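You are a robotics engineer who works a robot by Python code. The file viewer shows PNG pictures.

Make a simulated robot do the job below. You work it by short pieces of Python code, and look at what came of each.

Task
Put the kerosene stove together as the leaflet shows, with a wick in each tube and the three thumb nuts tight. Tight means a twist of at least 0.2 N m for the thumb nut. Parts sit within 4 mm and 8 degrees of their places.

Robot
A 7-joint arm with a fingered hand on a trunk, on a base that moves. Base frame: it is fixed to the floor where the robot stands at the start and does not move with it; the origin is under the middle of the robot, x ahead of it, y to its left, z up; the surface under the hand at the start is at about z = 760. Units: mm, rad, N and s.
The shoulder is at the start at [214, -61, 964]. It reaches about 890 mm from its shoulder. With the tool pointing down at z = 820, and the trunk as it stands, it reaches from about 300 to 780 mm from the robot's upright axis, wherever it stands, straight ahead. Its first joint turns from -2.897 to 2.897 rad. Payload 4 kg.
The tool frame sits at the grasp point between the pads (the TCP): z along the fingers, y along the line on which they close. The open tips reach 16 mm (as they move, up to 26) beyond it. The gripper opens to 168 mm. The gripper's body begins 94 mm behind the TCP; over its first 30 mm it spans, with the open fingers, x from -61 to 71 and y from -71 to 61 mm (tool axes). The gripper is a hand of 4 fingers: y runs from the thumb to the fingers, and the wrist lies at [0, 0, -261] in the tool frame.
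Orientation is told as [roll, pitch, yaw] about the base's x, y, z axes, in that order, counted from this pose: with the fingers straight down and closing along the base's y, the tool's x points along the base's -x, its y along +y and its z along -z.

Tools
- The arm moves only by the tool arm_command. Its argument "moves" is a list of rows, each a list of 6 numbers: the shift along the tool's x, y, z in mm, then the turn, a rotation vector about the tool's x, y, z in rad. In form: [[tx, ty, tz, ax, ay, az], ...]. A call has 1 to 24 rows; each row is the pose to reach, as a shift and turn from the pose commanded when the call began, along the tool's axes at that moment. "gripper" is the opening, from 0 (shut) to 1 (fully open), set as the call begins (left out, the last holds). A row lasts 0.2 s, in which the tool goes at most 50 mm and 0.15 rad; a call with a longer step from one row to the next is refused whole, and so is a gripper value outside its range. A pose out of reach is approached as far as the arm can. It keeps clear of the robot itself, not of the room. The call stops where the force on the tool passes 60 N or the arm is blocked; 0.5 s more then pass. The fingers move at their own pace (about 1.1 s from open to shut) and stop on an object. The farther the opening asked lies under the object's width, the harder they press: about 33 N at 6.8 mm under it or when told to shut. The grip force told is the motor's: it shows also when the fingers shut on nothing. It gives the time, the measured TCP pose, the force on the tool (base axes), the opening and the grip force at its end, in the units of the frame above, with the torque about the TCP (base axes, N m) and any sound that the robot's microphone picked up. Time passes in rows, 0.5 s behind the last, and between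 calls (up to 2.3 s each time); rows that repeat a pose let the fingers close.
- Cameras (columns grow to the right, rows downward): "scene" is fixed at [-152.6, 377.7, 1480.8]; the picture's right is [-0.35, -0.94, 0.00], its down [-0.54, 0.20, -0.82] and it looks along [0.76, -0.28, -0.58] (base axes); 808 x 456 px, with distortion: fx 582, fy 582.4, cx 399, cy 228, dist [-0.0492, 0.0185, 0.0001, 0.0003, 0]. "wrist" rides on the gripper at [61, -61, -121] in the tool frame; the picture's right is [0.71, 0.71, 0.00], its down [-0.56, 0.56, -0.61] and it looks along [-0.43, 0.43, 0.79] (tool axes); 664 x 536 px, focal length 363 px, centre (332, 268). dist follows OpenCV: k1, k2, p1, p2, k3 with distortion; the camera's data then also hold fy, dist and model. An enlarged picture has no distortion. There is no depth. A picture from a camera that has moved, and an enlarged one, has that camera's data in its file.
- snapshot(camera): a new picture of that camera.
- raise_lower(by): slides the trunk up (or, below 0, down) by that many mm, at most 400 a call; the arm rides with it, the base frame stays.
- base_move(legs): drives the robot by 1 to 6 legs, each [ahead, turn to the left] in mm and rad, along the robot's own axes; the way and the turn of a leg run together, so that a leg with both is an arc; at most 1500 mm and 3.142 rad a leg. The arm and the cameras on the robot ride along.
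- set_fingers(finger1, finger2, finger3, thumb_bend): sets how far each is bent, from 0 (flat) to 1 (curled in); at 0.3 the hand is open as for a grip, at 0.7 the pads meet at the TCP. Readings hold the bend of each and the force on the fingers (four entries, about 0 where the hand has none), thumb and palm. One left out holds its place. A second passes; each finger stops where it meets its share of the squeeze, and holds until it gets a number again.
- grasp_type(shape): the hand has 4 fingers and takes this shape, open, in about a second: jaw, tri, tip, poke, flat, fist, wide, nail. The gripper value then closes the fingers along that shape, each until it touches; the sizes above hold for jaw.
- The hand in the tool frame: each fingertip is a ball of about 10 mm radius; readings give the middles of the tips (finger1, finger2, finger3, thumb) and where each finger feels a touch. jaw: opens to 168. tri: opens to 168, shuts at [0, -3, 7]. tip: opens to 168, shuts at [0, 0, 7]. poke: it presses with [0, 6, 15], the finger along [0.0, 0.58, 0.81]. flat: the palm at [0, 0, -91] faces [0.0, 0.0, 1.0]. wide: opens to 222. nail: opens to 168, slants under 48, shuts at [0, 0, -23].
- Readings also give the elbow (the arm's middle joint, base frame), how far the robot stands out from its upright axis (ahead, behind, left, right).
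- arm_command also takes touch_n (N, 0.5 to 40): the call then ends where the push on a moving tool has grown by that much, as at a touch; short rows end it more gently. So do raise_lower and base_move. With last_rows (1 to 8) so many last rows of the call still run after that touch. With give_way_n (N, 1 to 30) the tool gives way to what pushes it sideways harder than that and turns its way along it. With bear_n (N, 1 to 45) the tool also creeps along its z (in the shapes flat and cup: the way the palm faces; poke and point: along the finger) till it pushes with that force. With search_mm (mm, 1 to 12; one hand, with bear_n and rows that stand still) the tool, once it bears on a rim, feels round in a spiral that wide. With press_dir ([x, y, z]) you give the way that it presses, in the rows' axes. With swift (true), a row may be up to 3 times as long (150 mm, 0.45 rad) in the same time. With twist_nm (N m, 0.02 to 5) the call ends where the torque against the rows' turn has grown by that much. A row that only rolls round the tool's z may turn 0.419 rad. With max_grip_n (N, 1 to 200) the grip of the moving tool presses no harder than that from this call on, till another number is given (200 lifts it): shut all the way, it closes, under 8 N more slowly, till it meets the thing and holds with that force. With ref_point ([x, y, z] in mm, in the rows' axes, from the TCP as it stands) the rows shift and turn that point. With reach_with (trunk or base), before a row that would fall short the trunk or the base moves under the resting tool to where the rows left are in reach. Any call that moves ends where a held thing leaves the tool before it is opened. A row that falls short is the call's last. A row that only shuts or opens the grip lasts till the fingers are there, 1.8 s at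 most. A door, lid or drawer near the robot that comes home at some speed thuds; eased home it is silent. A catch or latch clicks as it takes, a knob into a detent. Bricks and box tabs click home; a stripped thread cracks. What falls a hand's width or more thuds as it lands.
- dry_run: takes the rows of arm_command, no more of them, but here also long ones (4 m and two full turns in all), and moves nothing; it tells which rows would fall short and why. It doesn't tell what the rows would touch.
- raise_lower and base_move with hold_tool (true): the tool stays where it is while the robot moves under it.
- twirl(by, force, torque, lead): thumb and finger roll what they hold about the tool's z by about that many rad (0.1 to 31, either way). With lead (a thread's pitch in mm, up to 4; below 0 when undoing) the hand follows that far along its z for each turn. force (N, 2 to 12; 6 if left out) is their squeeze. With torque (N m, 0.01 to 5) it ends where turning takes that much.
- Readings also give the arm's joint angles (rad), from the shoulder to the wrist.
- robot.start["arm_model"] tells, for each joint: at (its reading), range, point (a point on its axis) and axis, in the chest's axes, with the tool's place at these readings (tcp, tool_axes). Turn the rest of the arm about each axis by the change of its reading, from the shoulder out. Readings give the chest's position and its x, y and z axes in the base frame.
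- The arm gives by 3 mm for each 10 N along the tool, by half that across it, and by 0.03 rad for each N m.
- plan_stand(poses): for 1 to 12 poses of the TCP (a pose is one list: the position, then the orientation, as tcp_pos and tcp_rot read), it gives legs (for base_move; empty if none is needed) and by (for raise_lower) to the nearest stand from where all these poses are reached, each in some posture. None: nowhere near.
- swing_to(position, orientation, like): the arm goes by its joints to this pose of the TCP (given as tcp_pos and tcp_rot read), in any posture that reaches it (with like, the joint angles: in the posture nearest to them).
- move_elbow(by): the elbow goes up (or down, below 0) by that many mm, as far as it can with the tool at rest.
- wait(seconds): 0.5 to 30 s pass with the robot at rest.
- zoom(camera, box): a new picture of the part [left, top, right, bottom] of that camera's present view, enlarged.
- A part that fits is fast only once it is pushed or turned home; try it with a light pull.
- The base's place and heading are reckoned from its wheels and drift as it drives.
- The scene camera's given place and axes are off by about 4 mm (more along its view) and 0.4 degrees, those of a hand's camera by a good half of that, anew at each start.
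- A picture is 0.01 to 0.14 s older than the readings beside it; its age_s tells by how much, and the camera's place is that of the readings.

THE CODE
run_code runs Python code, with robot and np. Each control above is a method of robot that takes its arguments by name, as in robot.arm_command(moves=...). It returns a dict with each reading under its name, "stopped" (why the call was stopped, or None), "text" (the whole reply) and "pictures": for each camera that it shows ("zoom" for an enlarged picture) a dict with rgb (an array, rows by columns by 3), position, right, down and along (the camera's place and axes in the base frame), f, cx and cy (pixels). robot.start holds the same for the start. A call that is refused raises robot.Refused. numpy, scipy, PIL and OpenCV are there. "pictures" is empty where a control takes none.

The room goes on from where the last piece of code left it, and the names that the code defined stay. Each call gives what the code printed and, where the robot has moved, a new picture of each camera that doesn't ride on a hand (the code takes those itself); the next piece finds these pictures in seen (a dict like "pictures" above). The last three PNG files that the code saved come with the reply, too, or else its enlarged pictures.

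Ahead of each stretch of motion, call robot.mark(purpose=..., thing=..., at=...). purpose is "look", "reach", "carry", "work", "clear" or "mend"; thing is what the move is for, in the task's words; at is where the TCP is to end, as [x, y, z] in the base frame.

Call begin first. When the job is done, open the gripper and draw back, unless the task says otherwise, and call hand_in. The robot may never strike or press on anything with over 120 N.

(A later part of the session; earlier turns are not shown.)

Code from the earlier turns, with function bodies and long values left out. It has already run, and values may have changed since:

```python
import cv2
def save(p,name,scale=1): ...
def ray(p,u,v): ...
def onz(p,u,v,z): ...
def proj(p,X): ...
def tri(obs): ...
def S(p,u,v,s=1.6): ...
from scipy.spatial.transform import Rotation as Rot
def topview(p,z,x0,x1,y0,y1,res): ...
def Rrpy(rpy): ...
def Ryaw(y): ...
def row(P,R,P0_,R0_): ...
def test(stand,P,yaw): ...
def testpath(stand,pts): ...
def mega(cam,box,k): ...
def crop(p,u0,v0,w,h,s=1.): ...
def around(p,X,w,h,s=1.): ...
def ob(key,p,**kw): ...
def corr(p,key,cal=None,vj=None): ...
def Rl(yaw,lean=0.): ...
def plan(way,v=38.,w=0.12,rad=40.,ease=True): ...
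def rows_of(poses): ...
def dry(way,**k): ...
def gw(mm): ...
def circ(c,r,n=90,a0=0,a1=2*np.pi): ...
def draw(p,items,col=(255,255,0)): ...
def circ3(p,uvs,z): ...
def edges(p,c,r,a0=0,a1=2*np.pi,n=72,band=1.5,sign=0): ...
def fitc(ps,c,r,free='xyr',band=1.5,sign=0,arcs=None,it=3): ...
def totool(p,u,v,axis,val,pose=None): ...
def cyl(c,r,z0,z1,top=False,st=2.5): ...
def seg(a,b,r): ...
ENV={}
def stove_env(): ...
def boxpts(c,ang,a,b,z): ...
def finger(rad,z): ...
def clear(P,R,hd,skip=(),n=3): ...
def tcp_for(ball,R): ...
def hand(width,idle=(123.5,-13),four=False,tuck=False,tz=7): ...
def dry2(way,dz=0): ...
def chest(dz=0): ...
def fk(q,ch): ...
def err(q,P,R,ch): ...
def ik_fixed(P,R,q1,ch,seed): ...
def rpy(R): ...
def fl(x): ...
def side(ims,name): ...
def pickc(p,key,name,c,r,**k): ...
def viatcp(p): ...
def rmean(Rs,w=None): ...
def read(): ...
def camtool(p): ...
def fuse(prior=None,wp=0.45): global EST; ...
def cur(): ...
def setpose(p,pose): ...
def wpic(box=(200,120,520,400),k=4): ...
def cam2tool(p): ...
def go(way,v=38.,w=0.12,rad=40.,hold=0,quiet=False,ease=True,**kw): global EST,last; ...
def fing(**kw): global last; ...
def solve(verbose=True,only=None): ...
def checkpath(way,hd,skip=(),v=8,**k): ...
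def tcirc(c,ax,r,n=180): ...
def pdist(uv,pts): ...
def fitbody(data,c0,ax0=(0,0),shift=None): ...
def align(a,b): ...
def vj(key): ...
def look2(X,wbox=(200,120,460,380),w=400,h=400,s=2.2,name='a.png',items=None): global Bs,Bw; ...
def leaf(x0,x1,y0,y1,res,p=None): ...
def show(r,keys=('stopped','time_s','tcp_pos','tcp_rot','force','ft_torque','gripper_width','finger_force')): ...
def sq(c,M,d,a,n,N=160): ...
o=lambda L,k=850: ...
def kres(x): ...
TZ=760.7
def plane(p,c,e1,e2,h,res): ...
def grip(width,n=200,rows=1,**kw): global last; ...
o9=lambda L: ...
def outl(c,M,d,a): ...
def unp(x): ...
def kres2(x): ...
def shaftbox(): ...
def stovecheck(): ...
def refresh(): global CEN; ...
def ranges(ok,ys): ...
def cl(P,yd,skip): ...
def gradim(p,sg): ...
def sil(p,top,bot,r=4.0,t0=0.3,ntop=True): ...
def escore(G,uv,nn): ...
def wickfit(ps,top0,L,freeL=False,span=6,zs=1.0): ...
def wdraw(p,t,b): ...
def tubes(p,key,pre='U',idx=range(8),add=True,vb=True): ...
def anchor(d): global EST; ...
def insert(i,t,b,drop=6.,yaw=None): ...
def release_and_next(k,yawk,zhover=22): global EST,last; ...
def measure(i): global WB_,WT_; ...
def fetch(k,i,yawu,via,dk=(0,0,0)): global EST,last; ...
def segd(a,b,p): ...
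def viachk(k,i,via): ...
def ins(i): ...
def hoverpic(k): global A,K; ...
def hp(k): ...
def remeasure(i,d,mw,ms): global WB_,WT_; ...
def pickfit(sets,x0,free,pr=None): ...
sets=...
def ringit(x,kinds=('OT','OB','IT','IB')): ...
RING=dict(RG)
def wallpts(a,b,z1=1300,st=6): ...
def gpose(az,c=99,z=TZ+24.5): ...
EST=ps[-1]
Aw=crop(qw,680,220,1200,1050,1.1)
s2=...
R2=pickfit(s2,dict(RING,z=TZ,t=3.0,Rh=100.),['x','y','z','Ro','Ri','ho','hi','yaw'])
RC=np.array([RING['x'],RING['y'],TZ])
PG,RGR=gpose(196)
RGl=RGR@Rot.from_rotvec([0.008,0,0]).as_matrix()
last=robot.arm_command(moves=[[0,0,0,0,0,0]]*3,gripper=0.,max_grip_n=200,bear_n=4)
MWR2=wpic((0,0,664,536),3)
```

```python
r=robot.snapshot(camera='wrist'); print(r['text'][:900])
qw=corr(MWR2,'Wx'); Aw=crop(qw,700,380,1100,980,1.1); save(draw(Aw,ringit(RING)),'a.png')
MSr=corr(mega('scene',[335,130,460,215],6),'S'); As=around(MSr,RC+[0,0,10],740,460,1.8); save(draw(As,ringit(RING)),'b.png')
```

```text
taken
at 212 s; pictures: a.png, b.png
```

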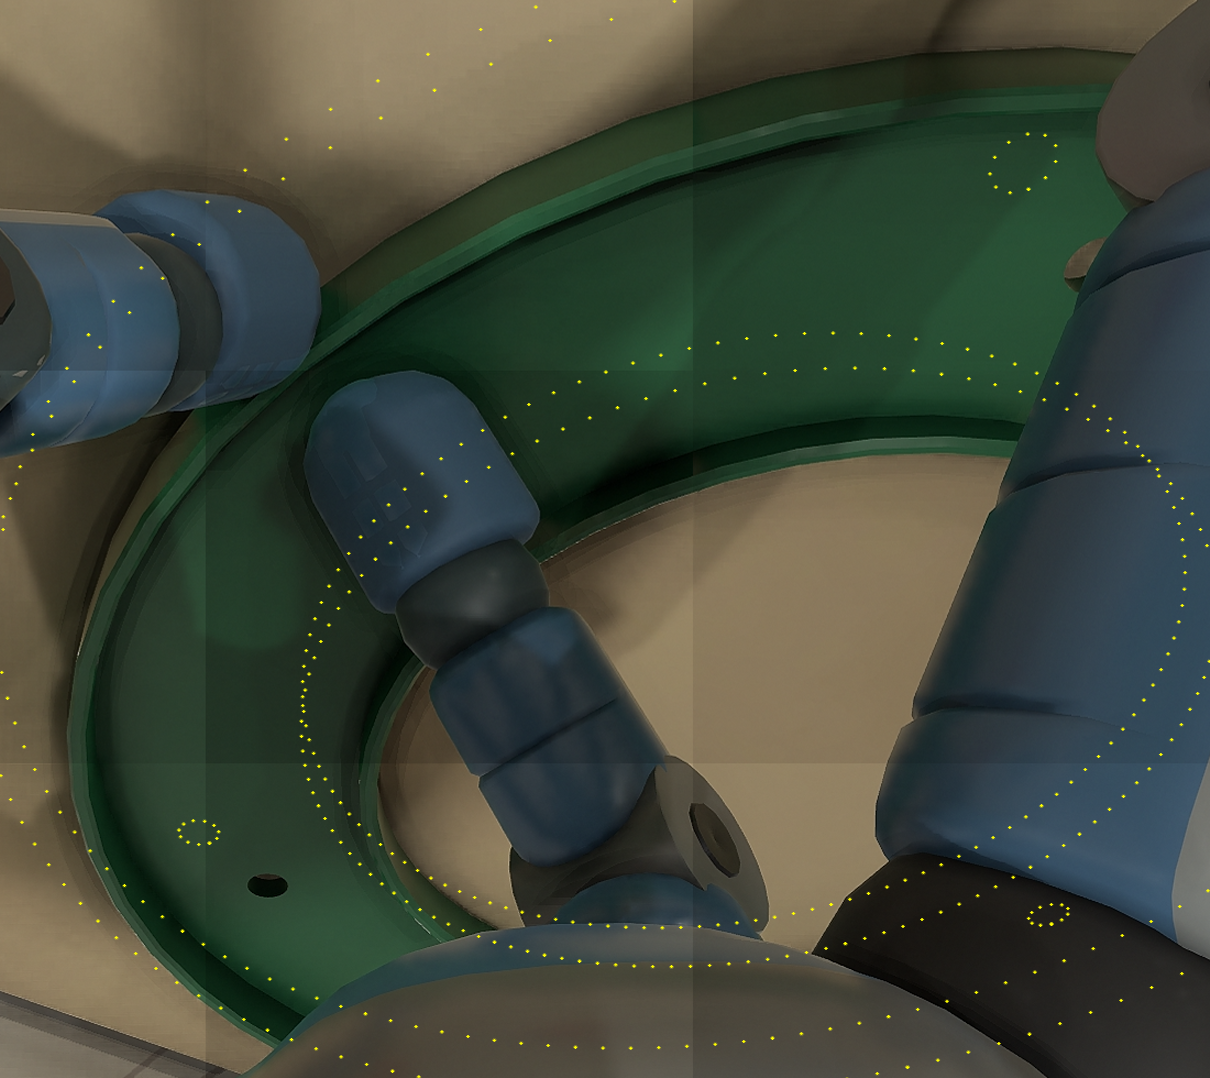

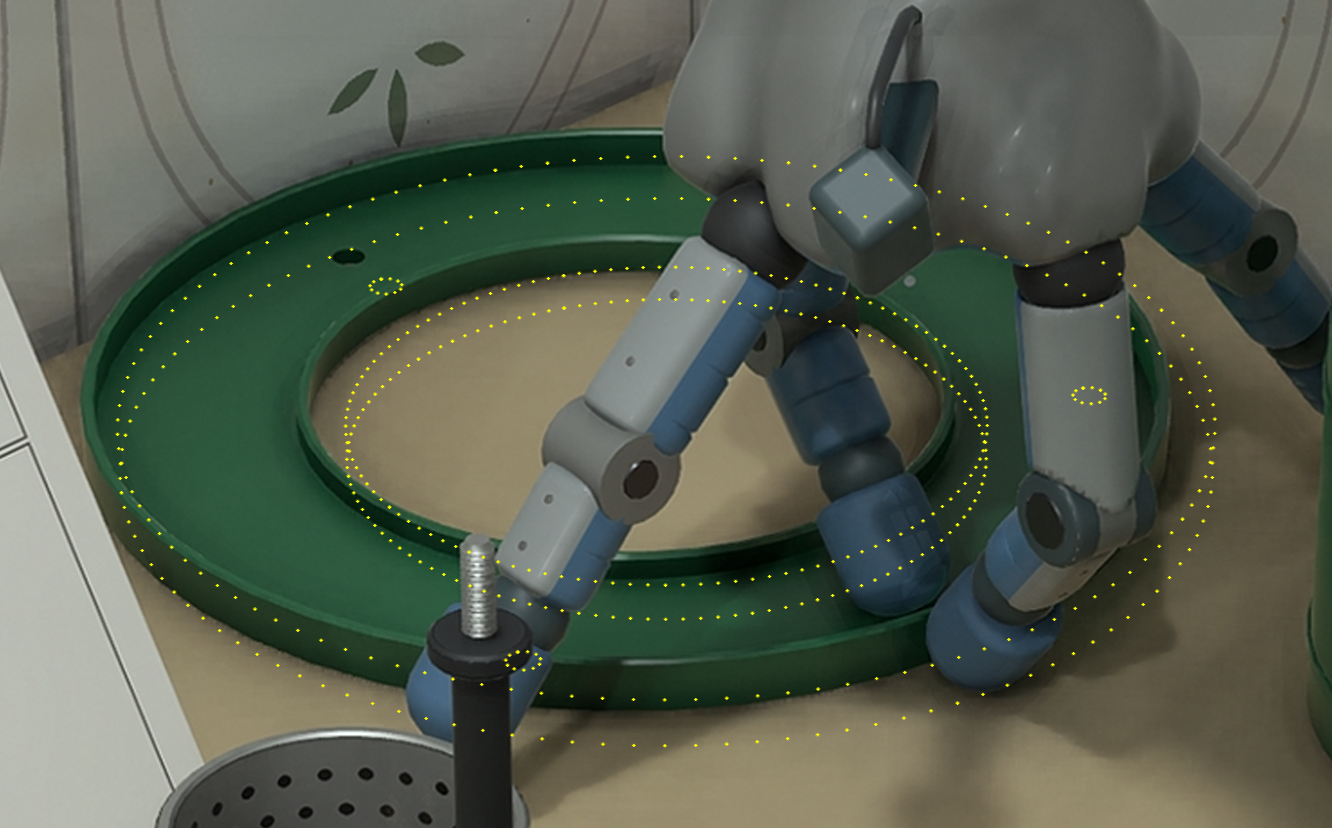

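```python
last=robot.wait(seconds=0.5); print(last['text'].split('elbow')[0]); fuse(); print(cur()[0])
MWR2=wpic((0,0,664,536),3); qw=corr(MWR2,'Wx'); Aw=crop(qw,450,380,1350,980,1.0)
P,R=cur(); save(draw(Aw,[P+R@np.array(t) for t in last['fingertips']]+[P]),'a.png')
```

```text
time_s: 212.9
tcp_pos: [926.3, -67.1, 780.6]
tcp_rot: [0.001, 0.0, -1.29]
force: [1.5, 0.2, 6.5]
mean force: [0.89, -0.2, 5.72]
ft_torque: [0.05, -0.07, 0.0]
gripper_width: 9.5
finger_force: 24.2
shape: tip
bend: [0.05, 0.72, 0.05, 0.65]
finger forces: [0.0, 5.5, 0.0, 0.0, 0.1, 0.1]
fingertips: [[124.0, 0.7, -13.2], [0.3, 4.5, 5.0], [-124.1, -0.3, -12.8], [0.1, -20.2, 6.9]]
touch: [-, [0.5, 5.4, 15.2], -, -]
joint angles: [0.328, -0.26, 1.175, 0.698, 0.0, 1.269, -0.208]

[925.63 -66.08 779.27]
at 213 s; pictures: scene, a.png
```

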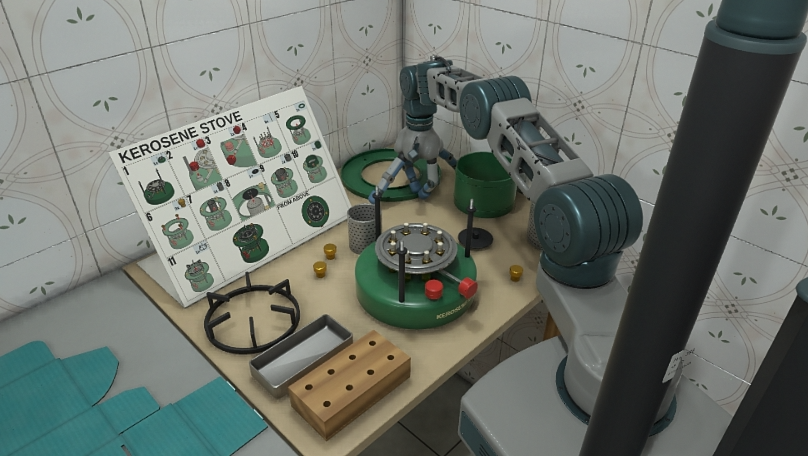

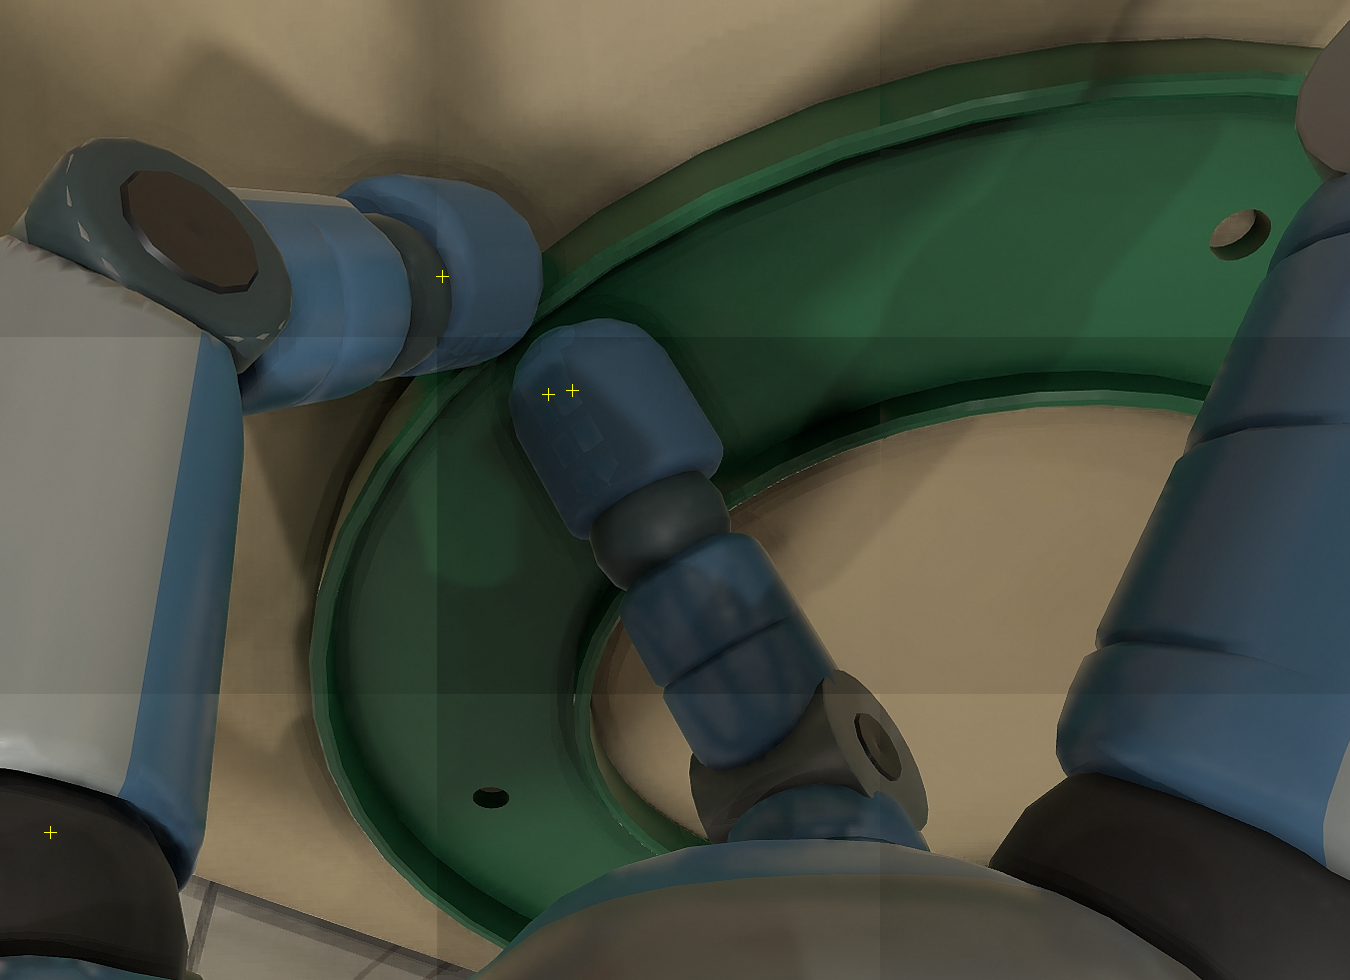

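```python
MSr=corr(mega('scene',[335,130,460,215],6),'S')
s3=[(Aw,'OB',[(1200,38),(1070,44),(950,64),(820,102),(700,155),(600,210)]),(Aw,'OT',[(1200,72),(1050,83),(900,115),(750,170),(312,650),(318,750),(360,835),(450,910)]),
(Aw,'IT',[(1130,405),(1000,415),(880,443),(780,487)]),(Aw,'H1',[(1240,234)]),(Aw,'H2',[(491,797)]),
(As,'H0',[(348,257)]),(As,'OB',[(620,710),(800,696),(300,668)]),(As,'OT',[(81,405),(600,128),(620,661)]),(As,'IB',[(600,270)])]
R4=pickfit(s3,dict(RING,x=1037,y=-35),['x','y','z','yaw']); save(draw(Aw,ringit(R4)),'a.png')
n=np.array([0.911,0.412]); print('gap to back table edge',(np.array([1192,-131])-[R4['x'],R4['y']])@n-125)
RC=np.array([R4['x'],R4['y'],TZ]); P,R=gpose(196,z=TZ+18)
print(P,[dry2([(P+[0,0,30],R),(P+d,R)])[:150] for d in ([0,0,0],[0,0,-30],[-10,-3,60],[-15,-5,115])])
```

```text
{'x': (1036.568, 0.165), 'y': (-35.357, 0.185), 'z': (760.979, 0.166), 'yaw': (0.392, 0.002)} rms 0.59
gap to back table edge -22.806465292932614
[941.4  -62.64 778.7 ] ['every row is in reach', 'every row is in reach', 'every row is in reach', 'every row is in reach']
at 213 s; pictures: scene, a.png
```

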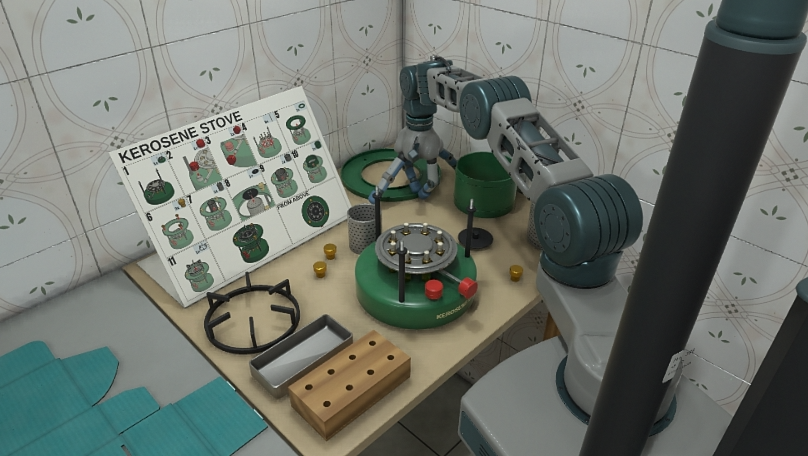

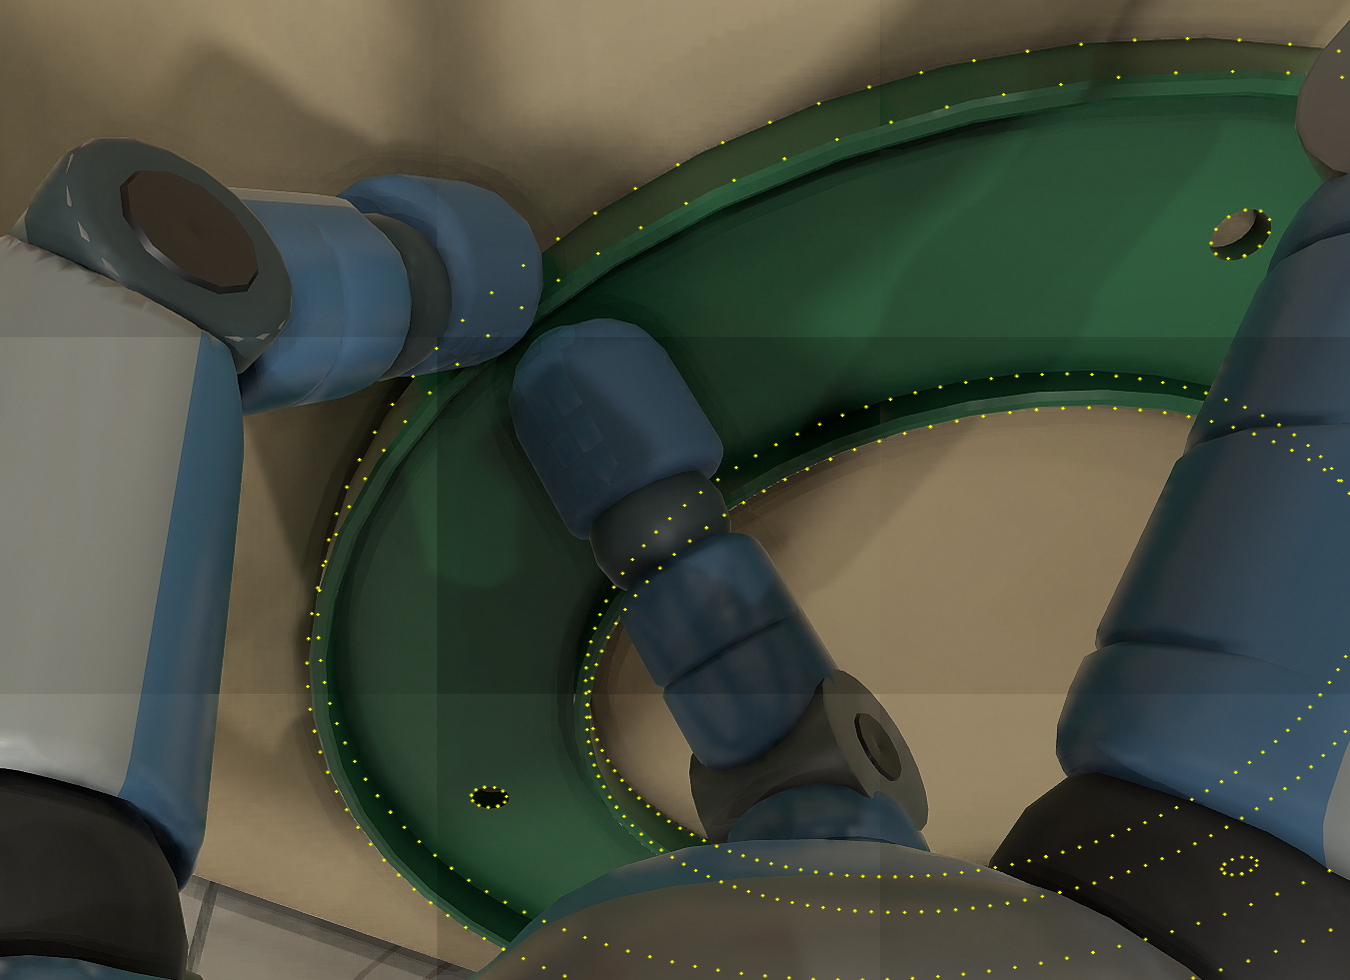

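```python
RING.update(x=R4['x'],y=R4['y'],z=R4['z'])
ENV['ring']=np.concatenate([cyl(RC,125,TZ,TZ+12),cyl(RC,73,TZ,TZ+8),cyl(RC,124,TZ+3,TZ+3,75)])
PG,RGR=gpose(196,z=TZ+18); P,R=cur()
print(clear(np.r_[PG[:2],802],RGR,hand(168),skip=('table',)))
robot.mark(purpose='mend',thing='top ring',at=fl(np.r_[PG[:2],802]))
go([(P+[0,0,16],R),(np.r_[PG[:2],802],RGR)],v=12,rad=8,gripper=gw(23))
last=robot.grasp_type(shape='nail'); print(last['fingertips'],last['bend'],last['gripper_width'])
last=robot.arm_command(moves=[[0,0,0,0,0,0]],gripper=gw(60)); print(last['fingertips'],last['bend'],last['gripper_width']); fuse(EST[0])
MWR3=wpic((0,100,664,436),3); save(cv2.resize(MWR3['rgb'],None,fx=.66,fy=.66,interpolation=cv2.INTER_AREA),'a.png')
MSr=corr(mega('scene',[365,115,470,215],6),'S'); save(cv2.resize(MSr['rgb'],None,fx=1.5,fy=1.5,interpolation=cv2.INTER_CUBIC),'b.png')
```

```text
[(16.0, 'leaflet', 'f1'), (29.8, 'drum', 'th'), (39.8, 'wallR', 'f3')]
est [941.18 -62.82 801.11] [-0.007, 0.002, -1.29] stopped=None | time_s=214.3 | force=[-0.8, -0.2, 0.2] | ft_torque=[-0.01, -0.01, -0.03] | gripper_width=22.6 | finger_force=0.0
[[124.0, 0.7, -13.2], [0.1, 91.3, 8.4], [-124.1, -0.3, -12.8], [-0.4, -93.2, 7.8]] [0.05, 0.31, 0.05, 0.3] 167.9
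[[122.2, 0.5, -10.5], [0.0, 34.1, -6.0], [-121.9, -0.1, -11.4], [0.2, -35.9, -8.8]] [0.06, 0.61, 0.06, 0.45] 61.6
at 218 s; pictures: scene, a.png, b.png
```

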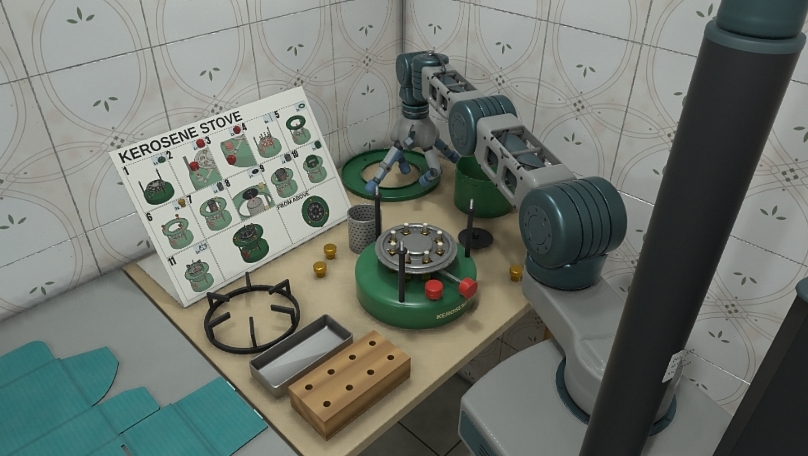

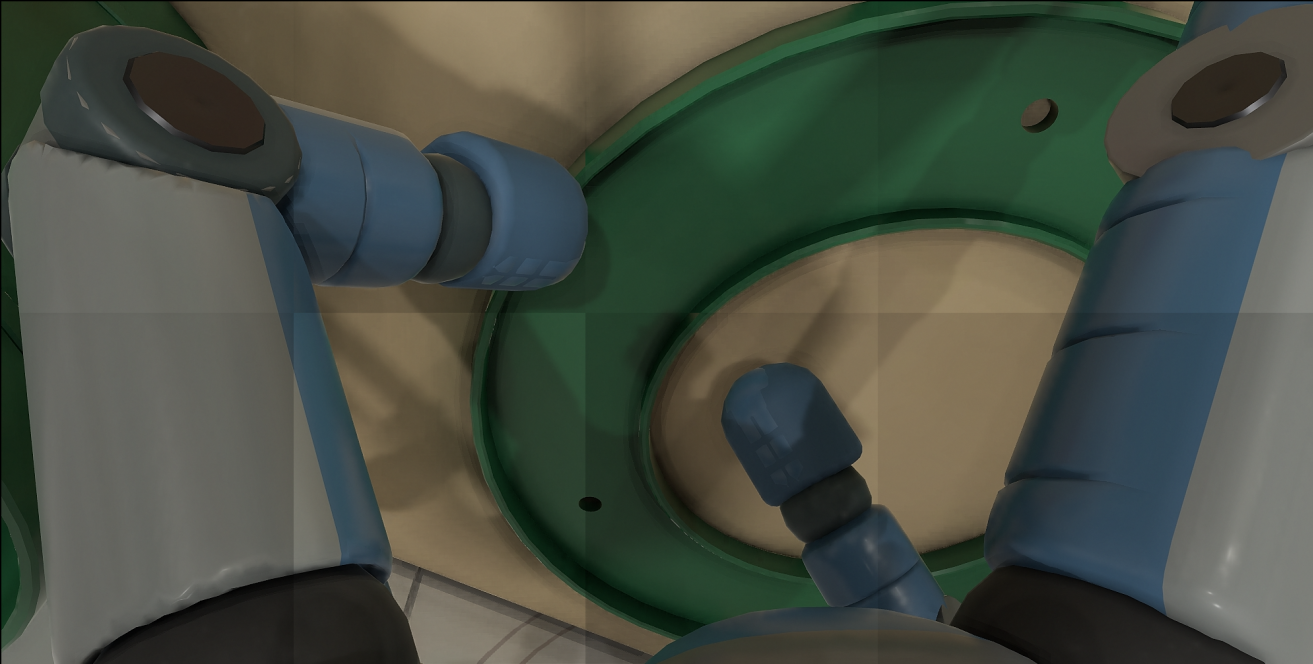

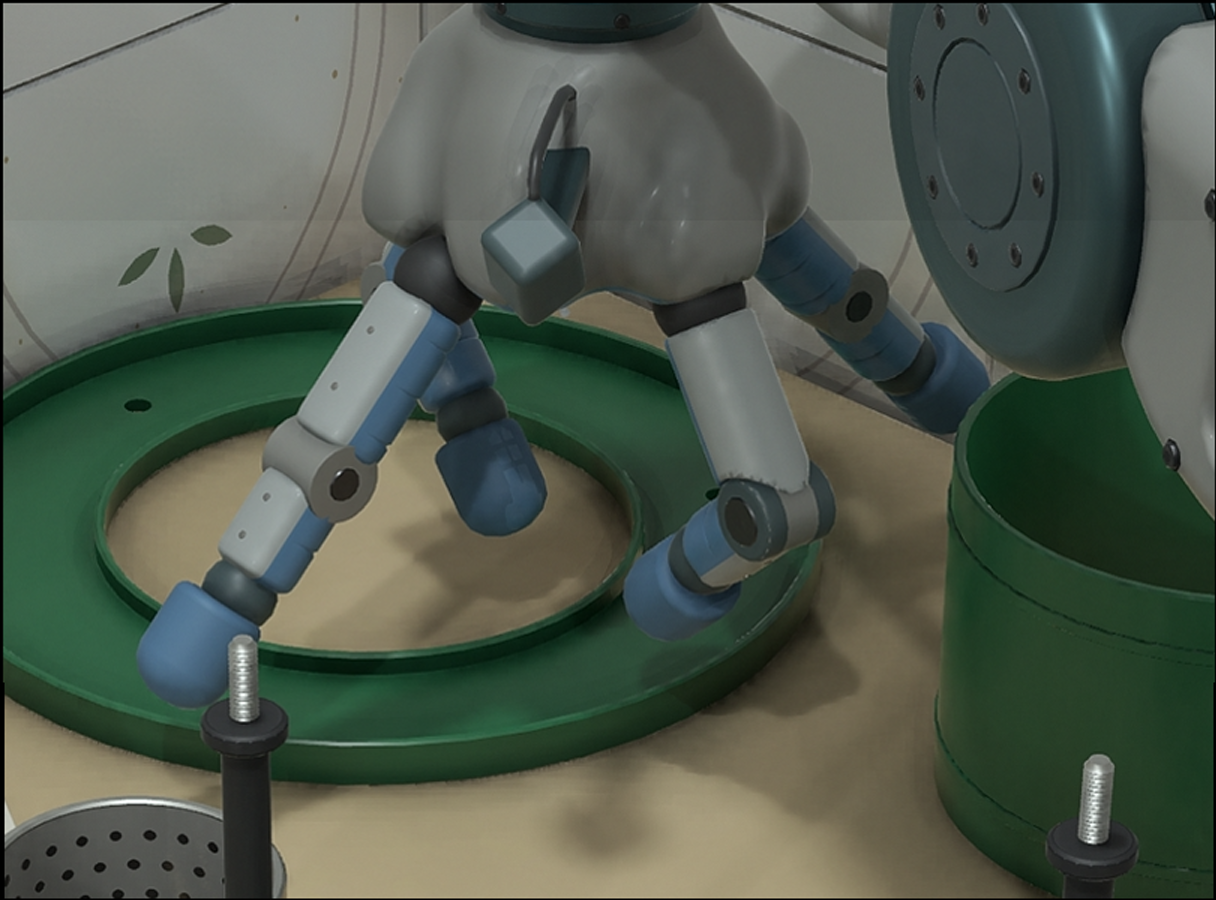

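```python
qw=corr(MWR3,'Wx'); Aw=crop(qw,660,0,1250,1000,1.0); save(draw(Aw,ringit(RING)),'a.png')
last=robot.arm_command(moves=[[0,0,0,0,0,0]],gripper=gw(65.5)); print(last['fingertips'],last['bend'],last['gripper_width'],last['text'].split('\n')[0])
```

```text
[[123.8, 0.0, -13.1], [-0.3, 43.6, -1.4], [-123.9, -0.1, -11.8], [0.2, -42.9, -1.5]] [0.04, 0.55, 0.05, 0.46] 65.3 time_s: 218.4
at 218 s; pictures: scene, a.png
```

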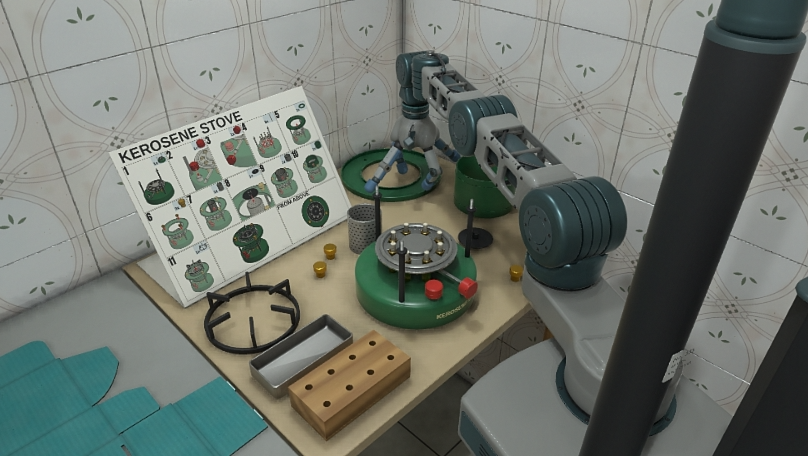

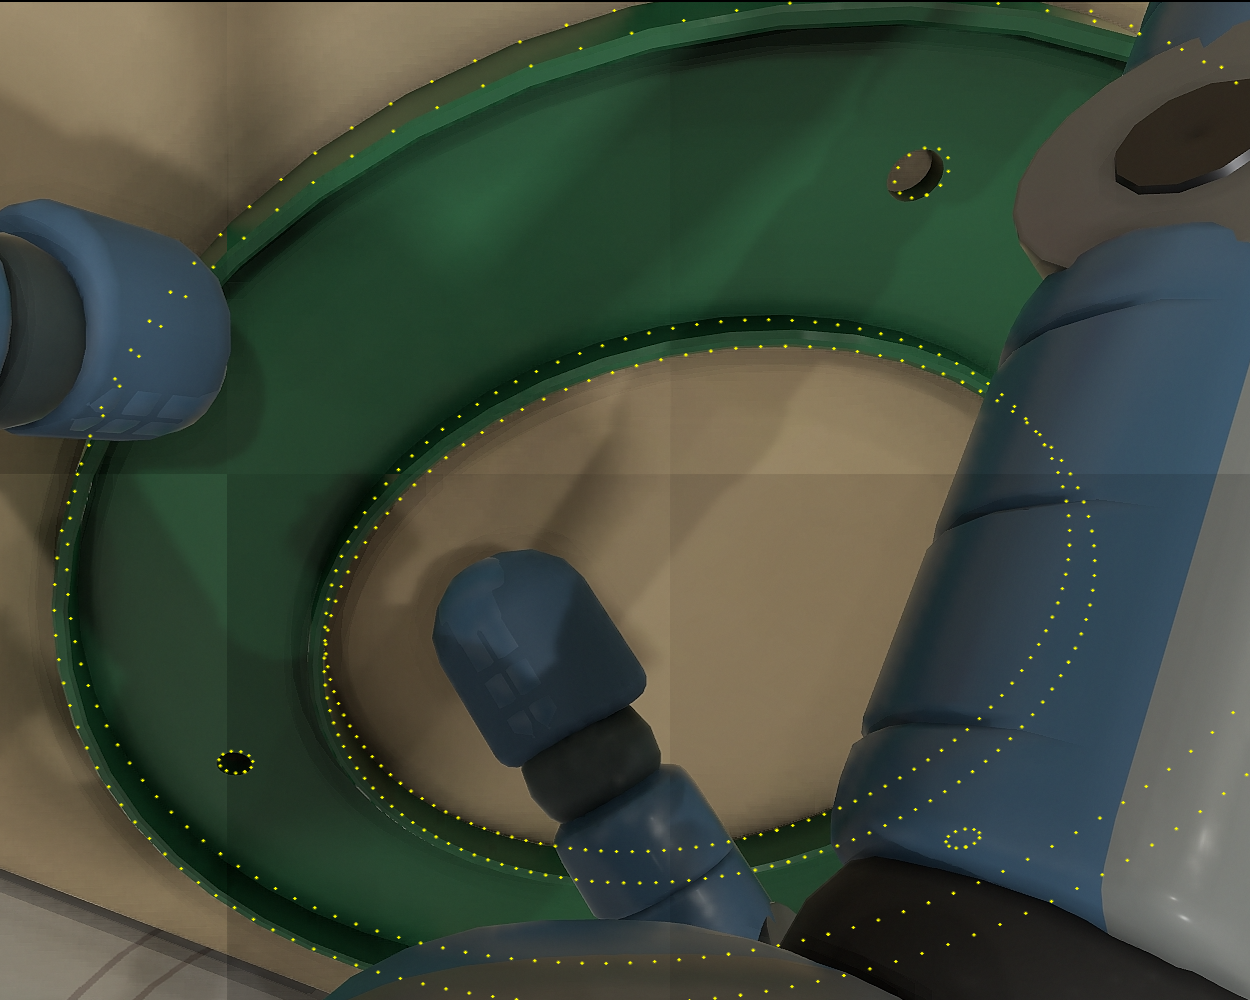

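```python
robot.mark(purpose='reach',thing='top ring',at=fl(np.r_[PG[:2],768]))
go([(np.r_[PG[:2],783],RGR)],v=6,gripper=gw(57.5)); print(last['fingertips'],last['bend'])
zt=max(last['fingertips'][1][2],last['fingertips'][3][2]); print('zt',zt)
if zt>last['fingertips'][0][2]+2:
    go([(np.r_[PG[:2],TZ+zt+6],RGR)],v=4,ease=False,touch_n=3)
    print(last['fingertips'],last.get('touch'),last['finger forces'])
MWR3=wpic((100,100,564,436),3); save(MWR3['rgb'],'a.png')
```

```text
est [941.13 -63.07 782.63] [0.001, -0.005, -1.292] stopped=None | time_s=219.9 | force=[0.0, 0.0, 0.6] | ft_torque=[-0.05, 0.0, -0.03] | gripper_width=57.6 | finger_force=0.0
[[124.4, -0.1, -11.4], [0.2, 36.3, -11.2], [-124.6, 0.4, -13.4], [-0.5, -37.3, -12.1]] [0.05, 0.59, 0.05, 0.45]
zt -11.2
at 220 s; pictures: scene, a.png
```

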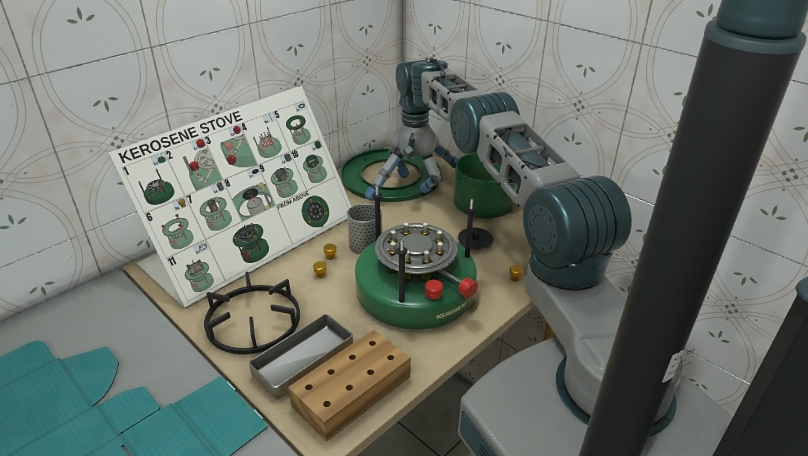

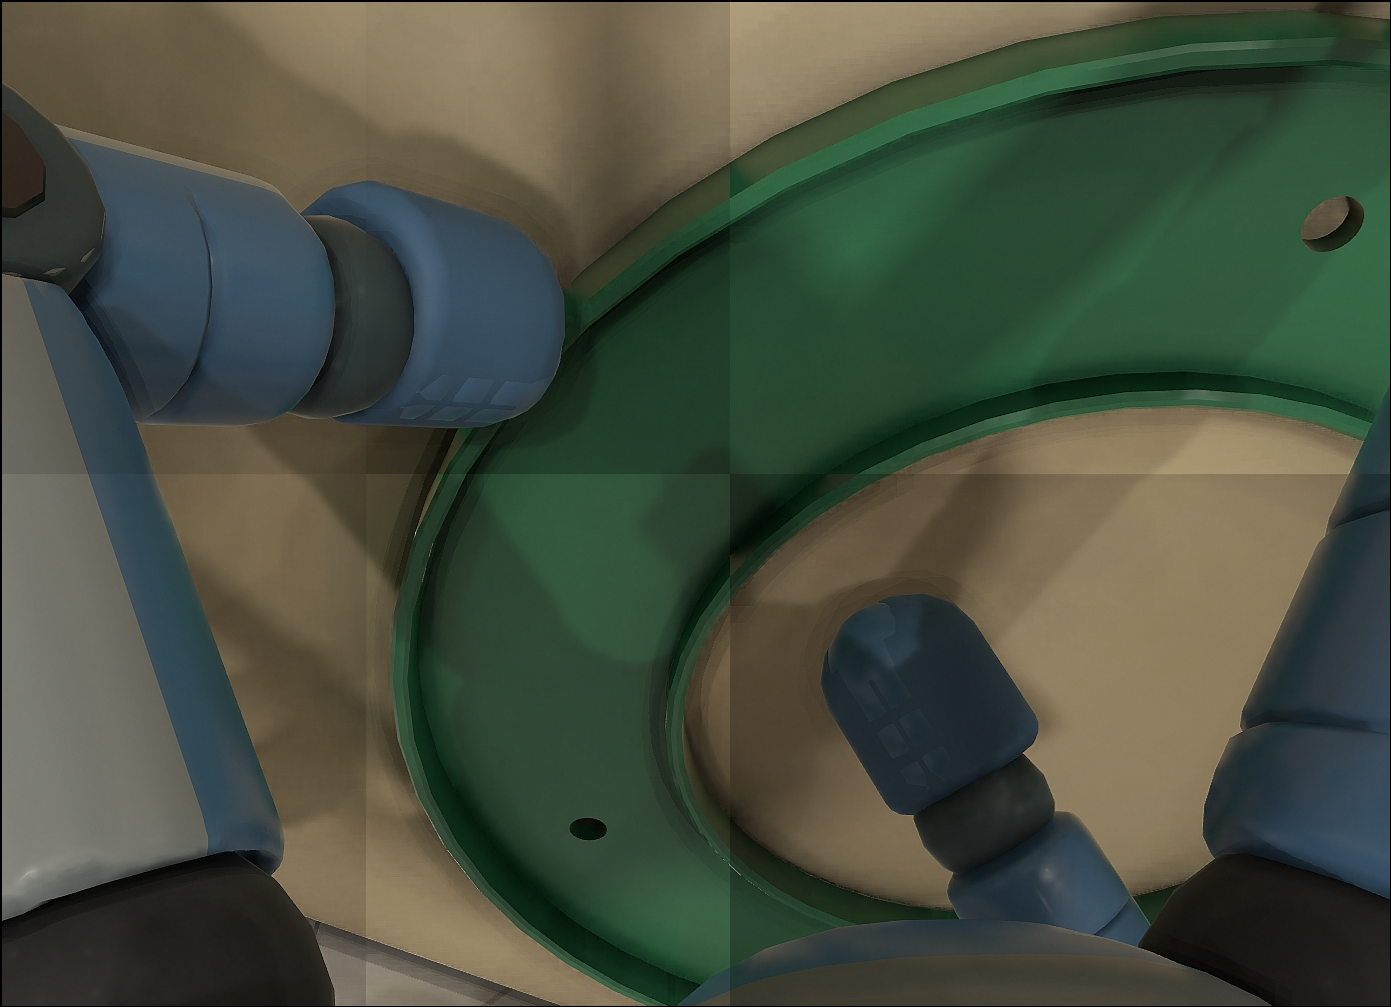

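```python
RGl=RGR@Rot.from_rotvec([0.006,0,0]).as_matrix()
go([(np.r_[PG[:2],772],RGl),(np.r_[PG[:2],755],RGl)],v=4,rad=2,ease=False,touch_n=3)
print(last['fingertips'],last.get('touch'),last['finger forces'])
MWR3=wpic((100,100,564,436),3); save(MWR3['rgb'],'a.png')
```

```text
est [942.62 -61.83 759.04] [-0.001, 0.009, -1.29] stopped=stopped in row 7: the force on the tool changed by as much a | time_s=222.0 | force=[0.4, 0.0, 1.1] | ft_torque=[0.02, -0.02, -0.01] | gripper_width=57.1 | finger_force=0.0
[[124.1, 0.0, -13.3], [-0.2, 37.7, -12.4], [-124.6, 0.4, -13.4], [-0.5, -37.3, -12.1]] [None, [-6.0, 36.9, -1.1], None, None] [0.1, 0.4, 0.0, 0.1, 0.3, 0.0]
at 222 s; pictures: scene, a.png
```

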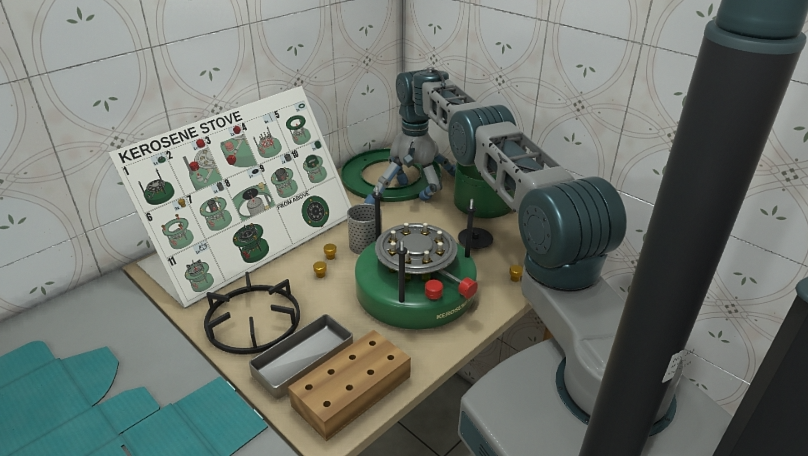

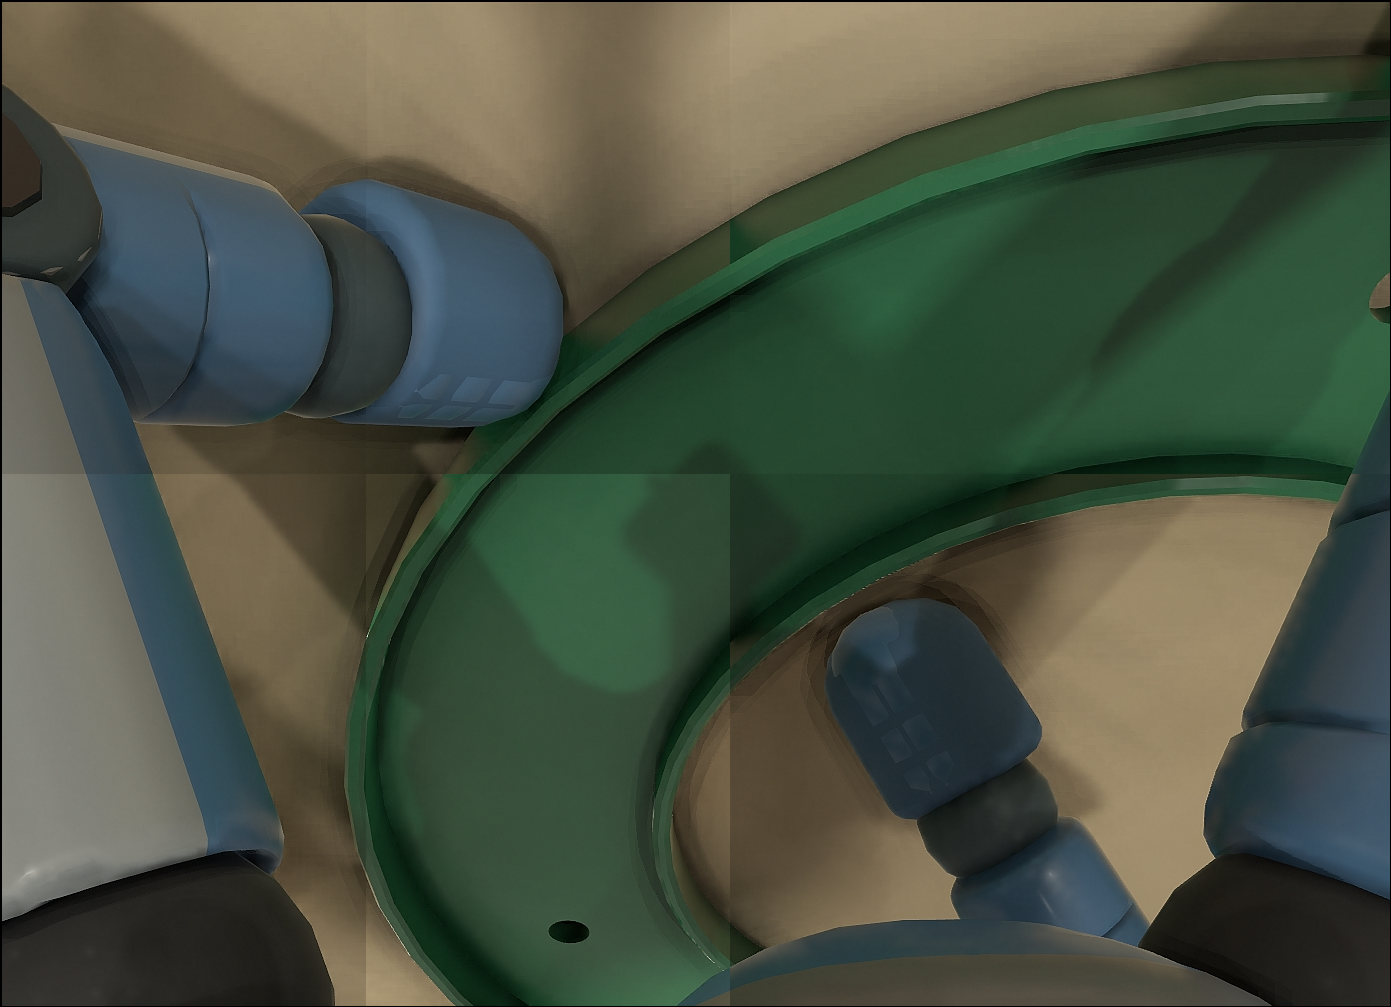

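```python
last=robot.arm_command(moves=[[0,0,0.8,0,0,0]],gripper=0.,max_grip_n=14); fuse()
last=robot.wait(seconds=0.5)
print(last['text'].split('joint angles')[0]); print(cur()[0])
MWR3=wpic((100,100,564,436),3); save(MWR3['rgb'],'a.png')
```

```text
time_s: 223.9
tcp_pos: [942.6, -63.1, 759.0]
tcp_rot: [-0.001, 0.008, -1.29]
force: [-0.4, 0.1, 0.2]
mean force: [-0.01, 0.34, -0.01]
ft_torque: [0.0, -0.01, 0.01]
gripper_width: 29.6
finger_force: 0.0
shape: nail
bend: [0.05, 0.76, 0.05, 0.45]
finger forces: [0.0, 0.1, 0.0, 0.0, 0.0, 0.0]
fingertips: [[124.1, 0.0, -13.3], [0.0, 11.8, -23.0], [-124.6, 0.4, -13.4], [0.3, -35.8, -16.3]]

[942.49 -62.04 758.57]
at 226 s; pictures: scene, a.png
```

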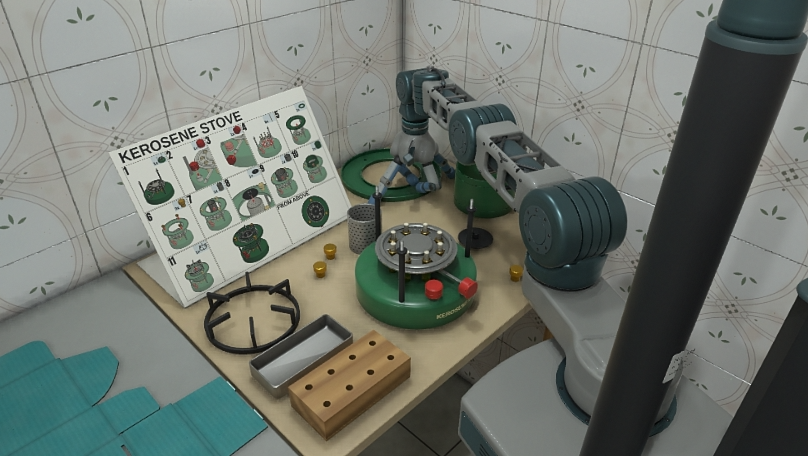

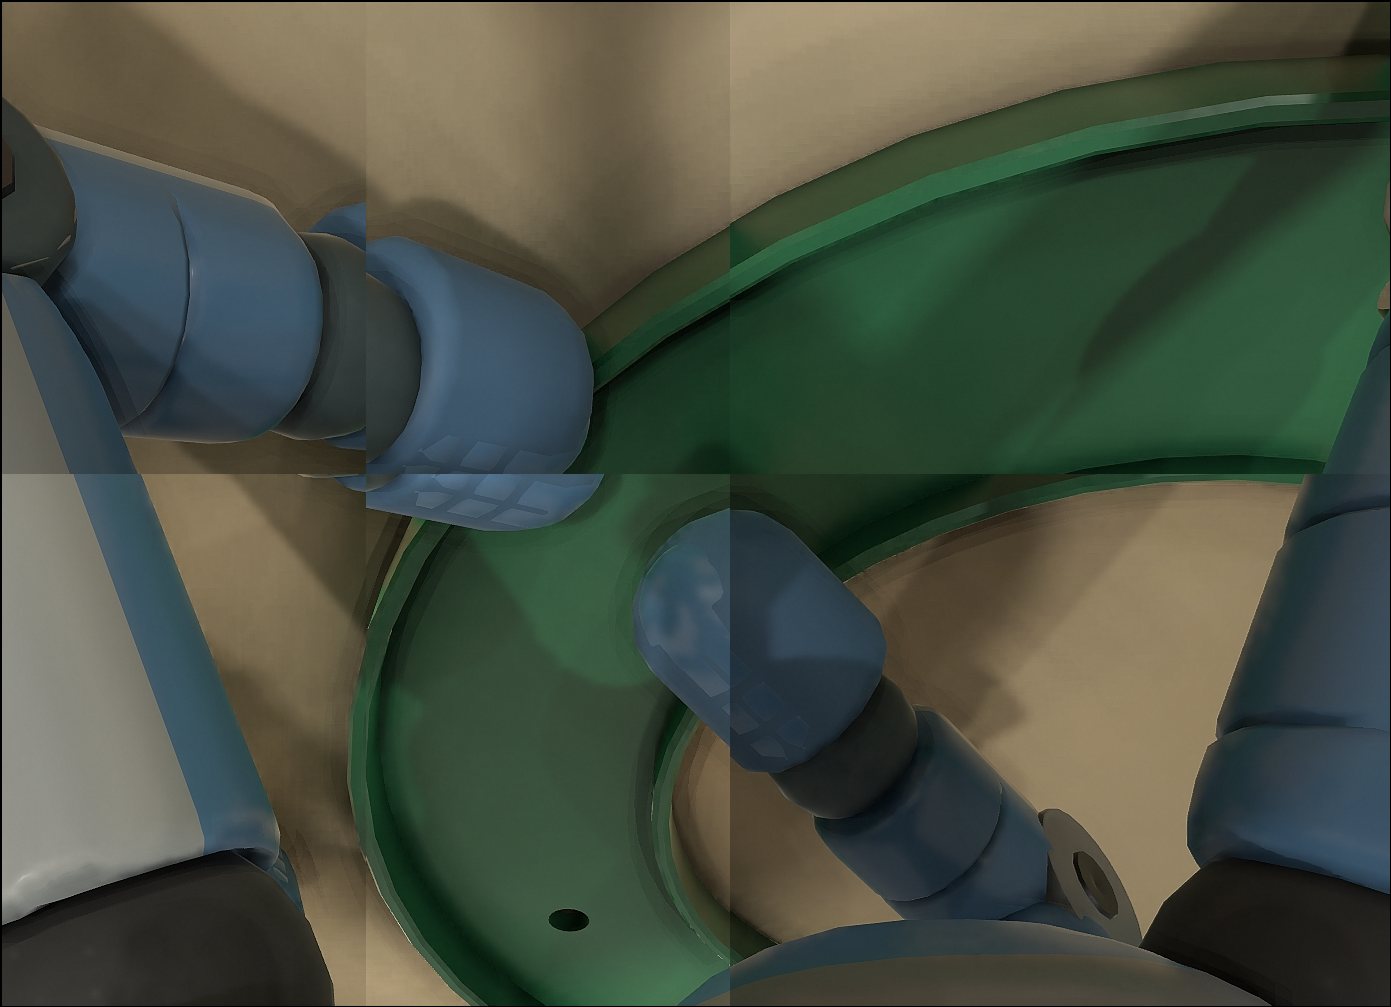

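```python
M1=corr(mega('scene',[400,220,780,456],3),'S'); save(M1['rgb'],'a.png')
for x in (960,985,1005,1037):
    print(x,robot.plan_stand(poses=[[x,-40,779,0,0,-1.29]])['text'].split('fingertips')[0].replace('\n',' '))
print(robot.start['text'][:1500] if 'text' in robot.start else list(robot.start))
```

```text
960 legs: [[75.0, 0.0]] by: 0.0
985 legs: [[0.0, -0.464], [167.7, 0.0], [0.0, 0.726]] by: 0.0
1005 legs: [[0.0, -0.464], [167.7, 0.0], [0.0, 0.726]] by: 0.0
1037 legs: [[0.0, -0.464], [167.7, 0.0], [0.0, 0.726]] by: 0.0
time_s: 0.0
tcp_pos: [382.3, 206.2, 1081.8]
tcp_rot: [0.0, 0.0, 0.001]
force: [0.0, 0.0, -0.3]
ft_torque: [-0.03, -0.01, 0.02]
gripper_width: 168.3
finger_force: 0.0
shape: jaw
bend: [0.3, 0.3, 0.3, 0.3]
finger forces: [0.0, 0.0, 0.1, 0.0, 0.0, 0.1]
fingertips: [[92.4, 0.0, 6.4], [-0.2, 92.8, 7.2], [-93.2, -0.5, 6.7], [0.1, -93.4, 6.9]]
joint angles: [0.379, -1.319, -0.01, 1.581, -0.305, 1.571, -0.325]
elbow: [234.0, -34.4, 1305.5]
trunk travel left (down, up): [-528.0, 62.0]
robot x, y, heading: [-0.6, 0.0, 0.003]
stands out: [487.0, 255.0, 312.0, 267.0]
chest position: [0.8, -0.0, 1043.5]
chest axes: [[1.0, 0.0, 0.0], [0.0, 1.0, -0.0001], [0.0, 0.0001, 1.0]]
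at 232 s; pictures: scene, a.png
```

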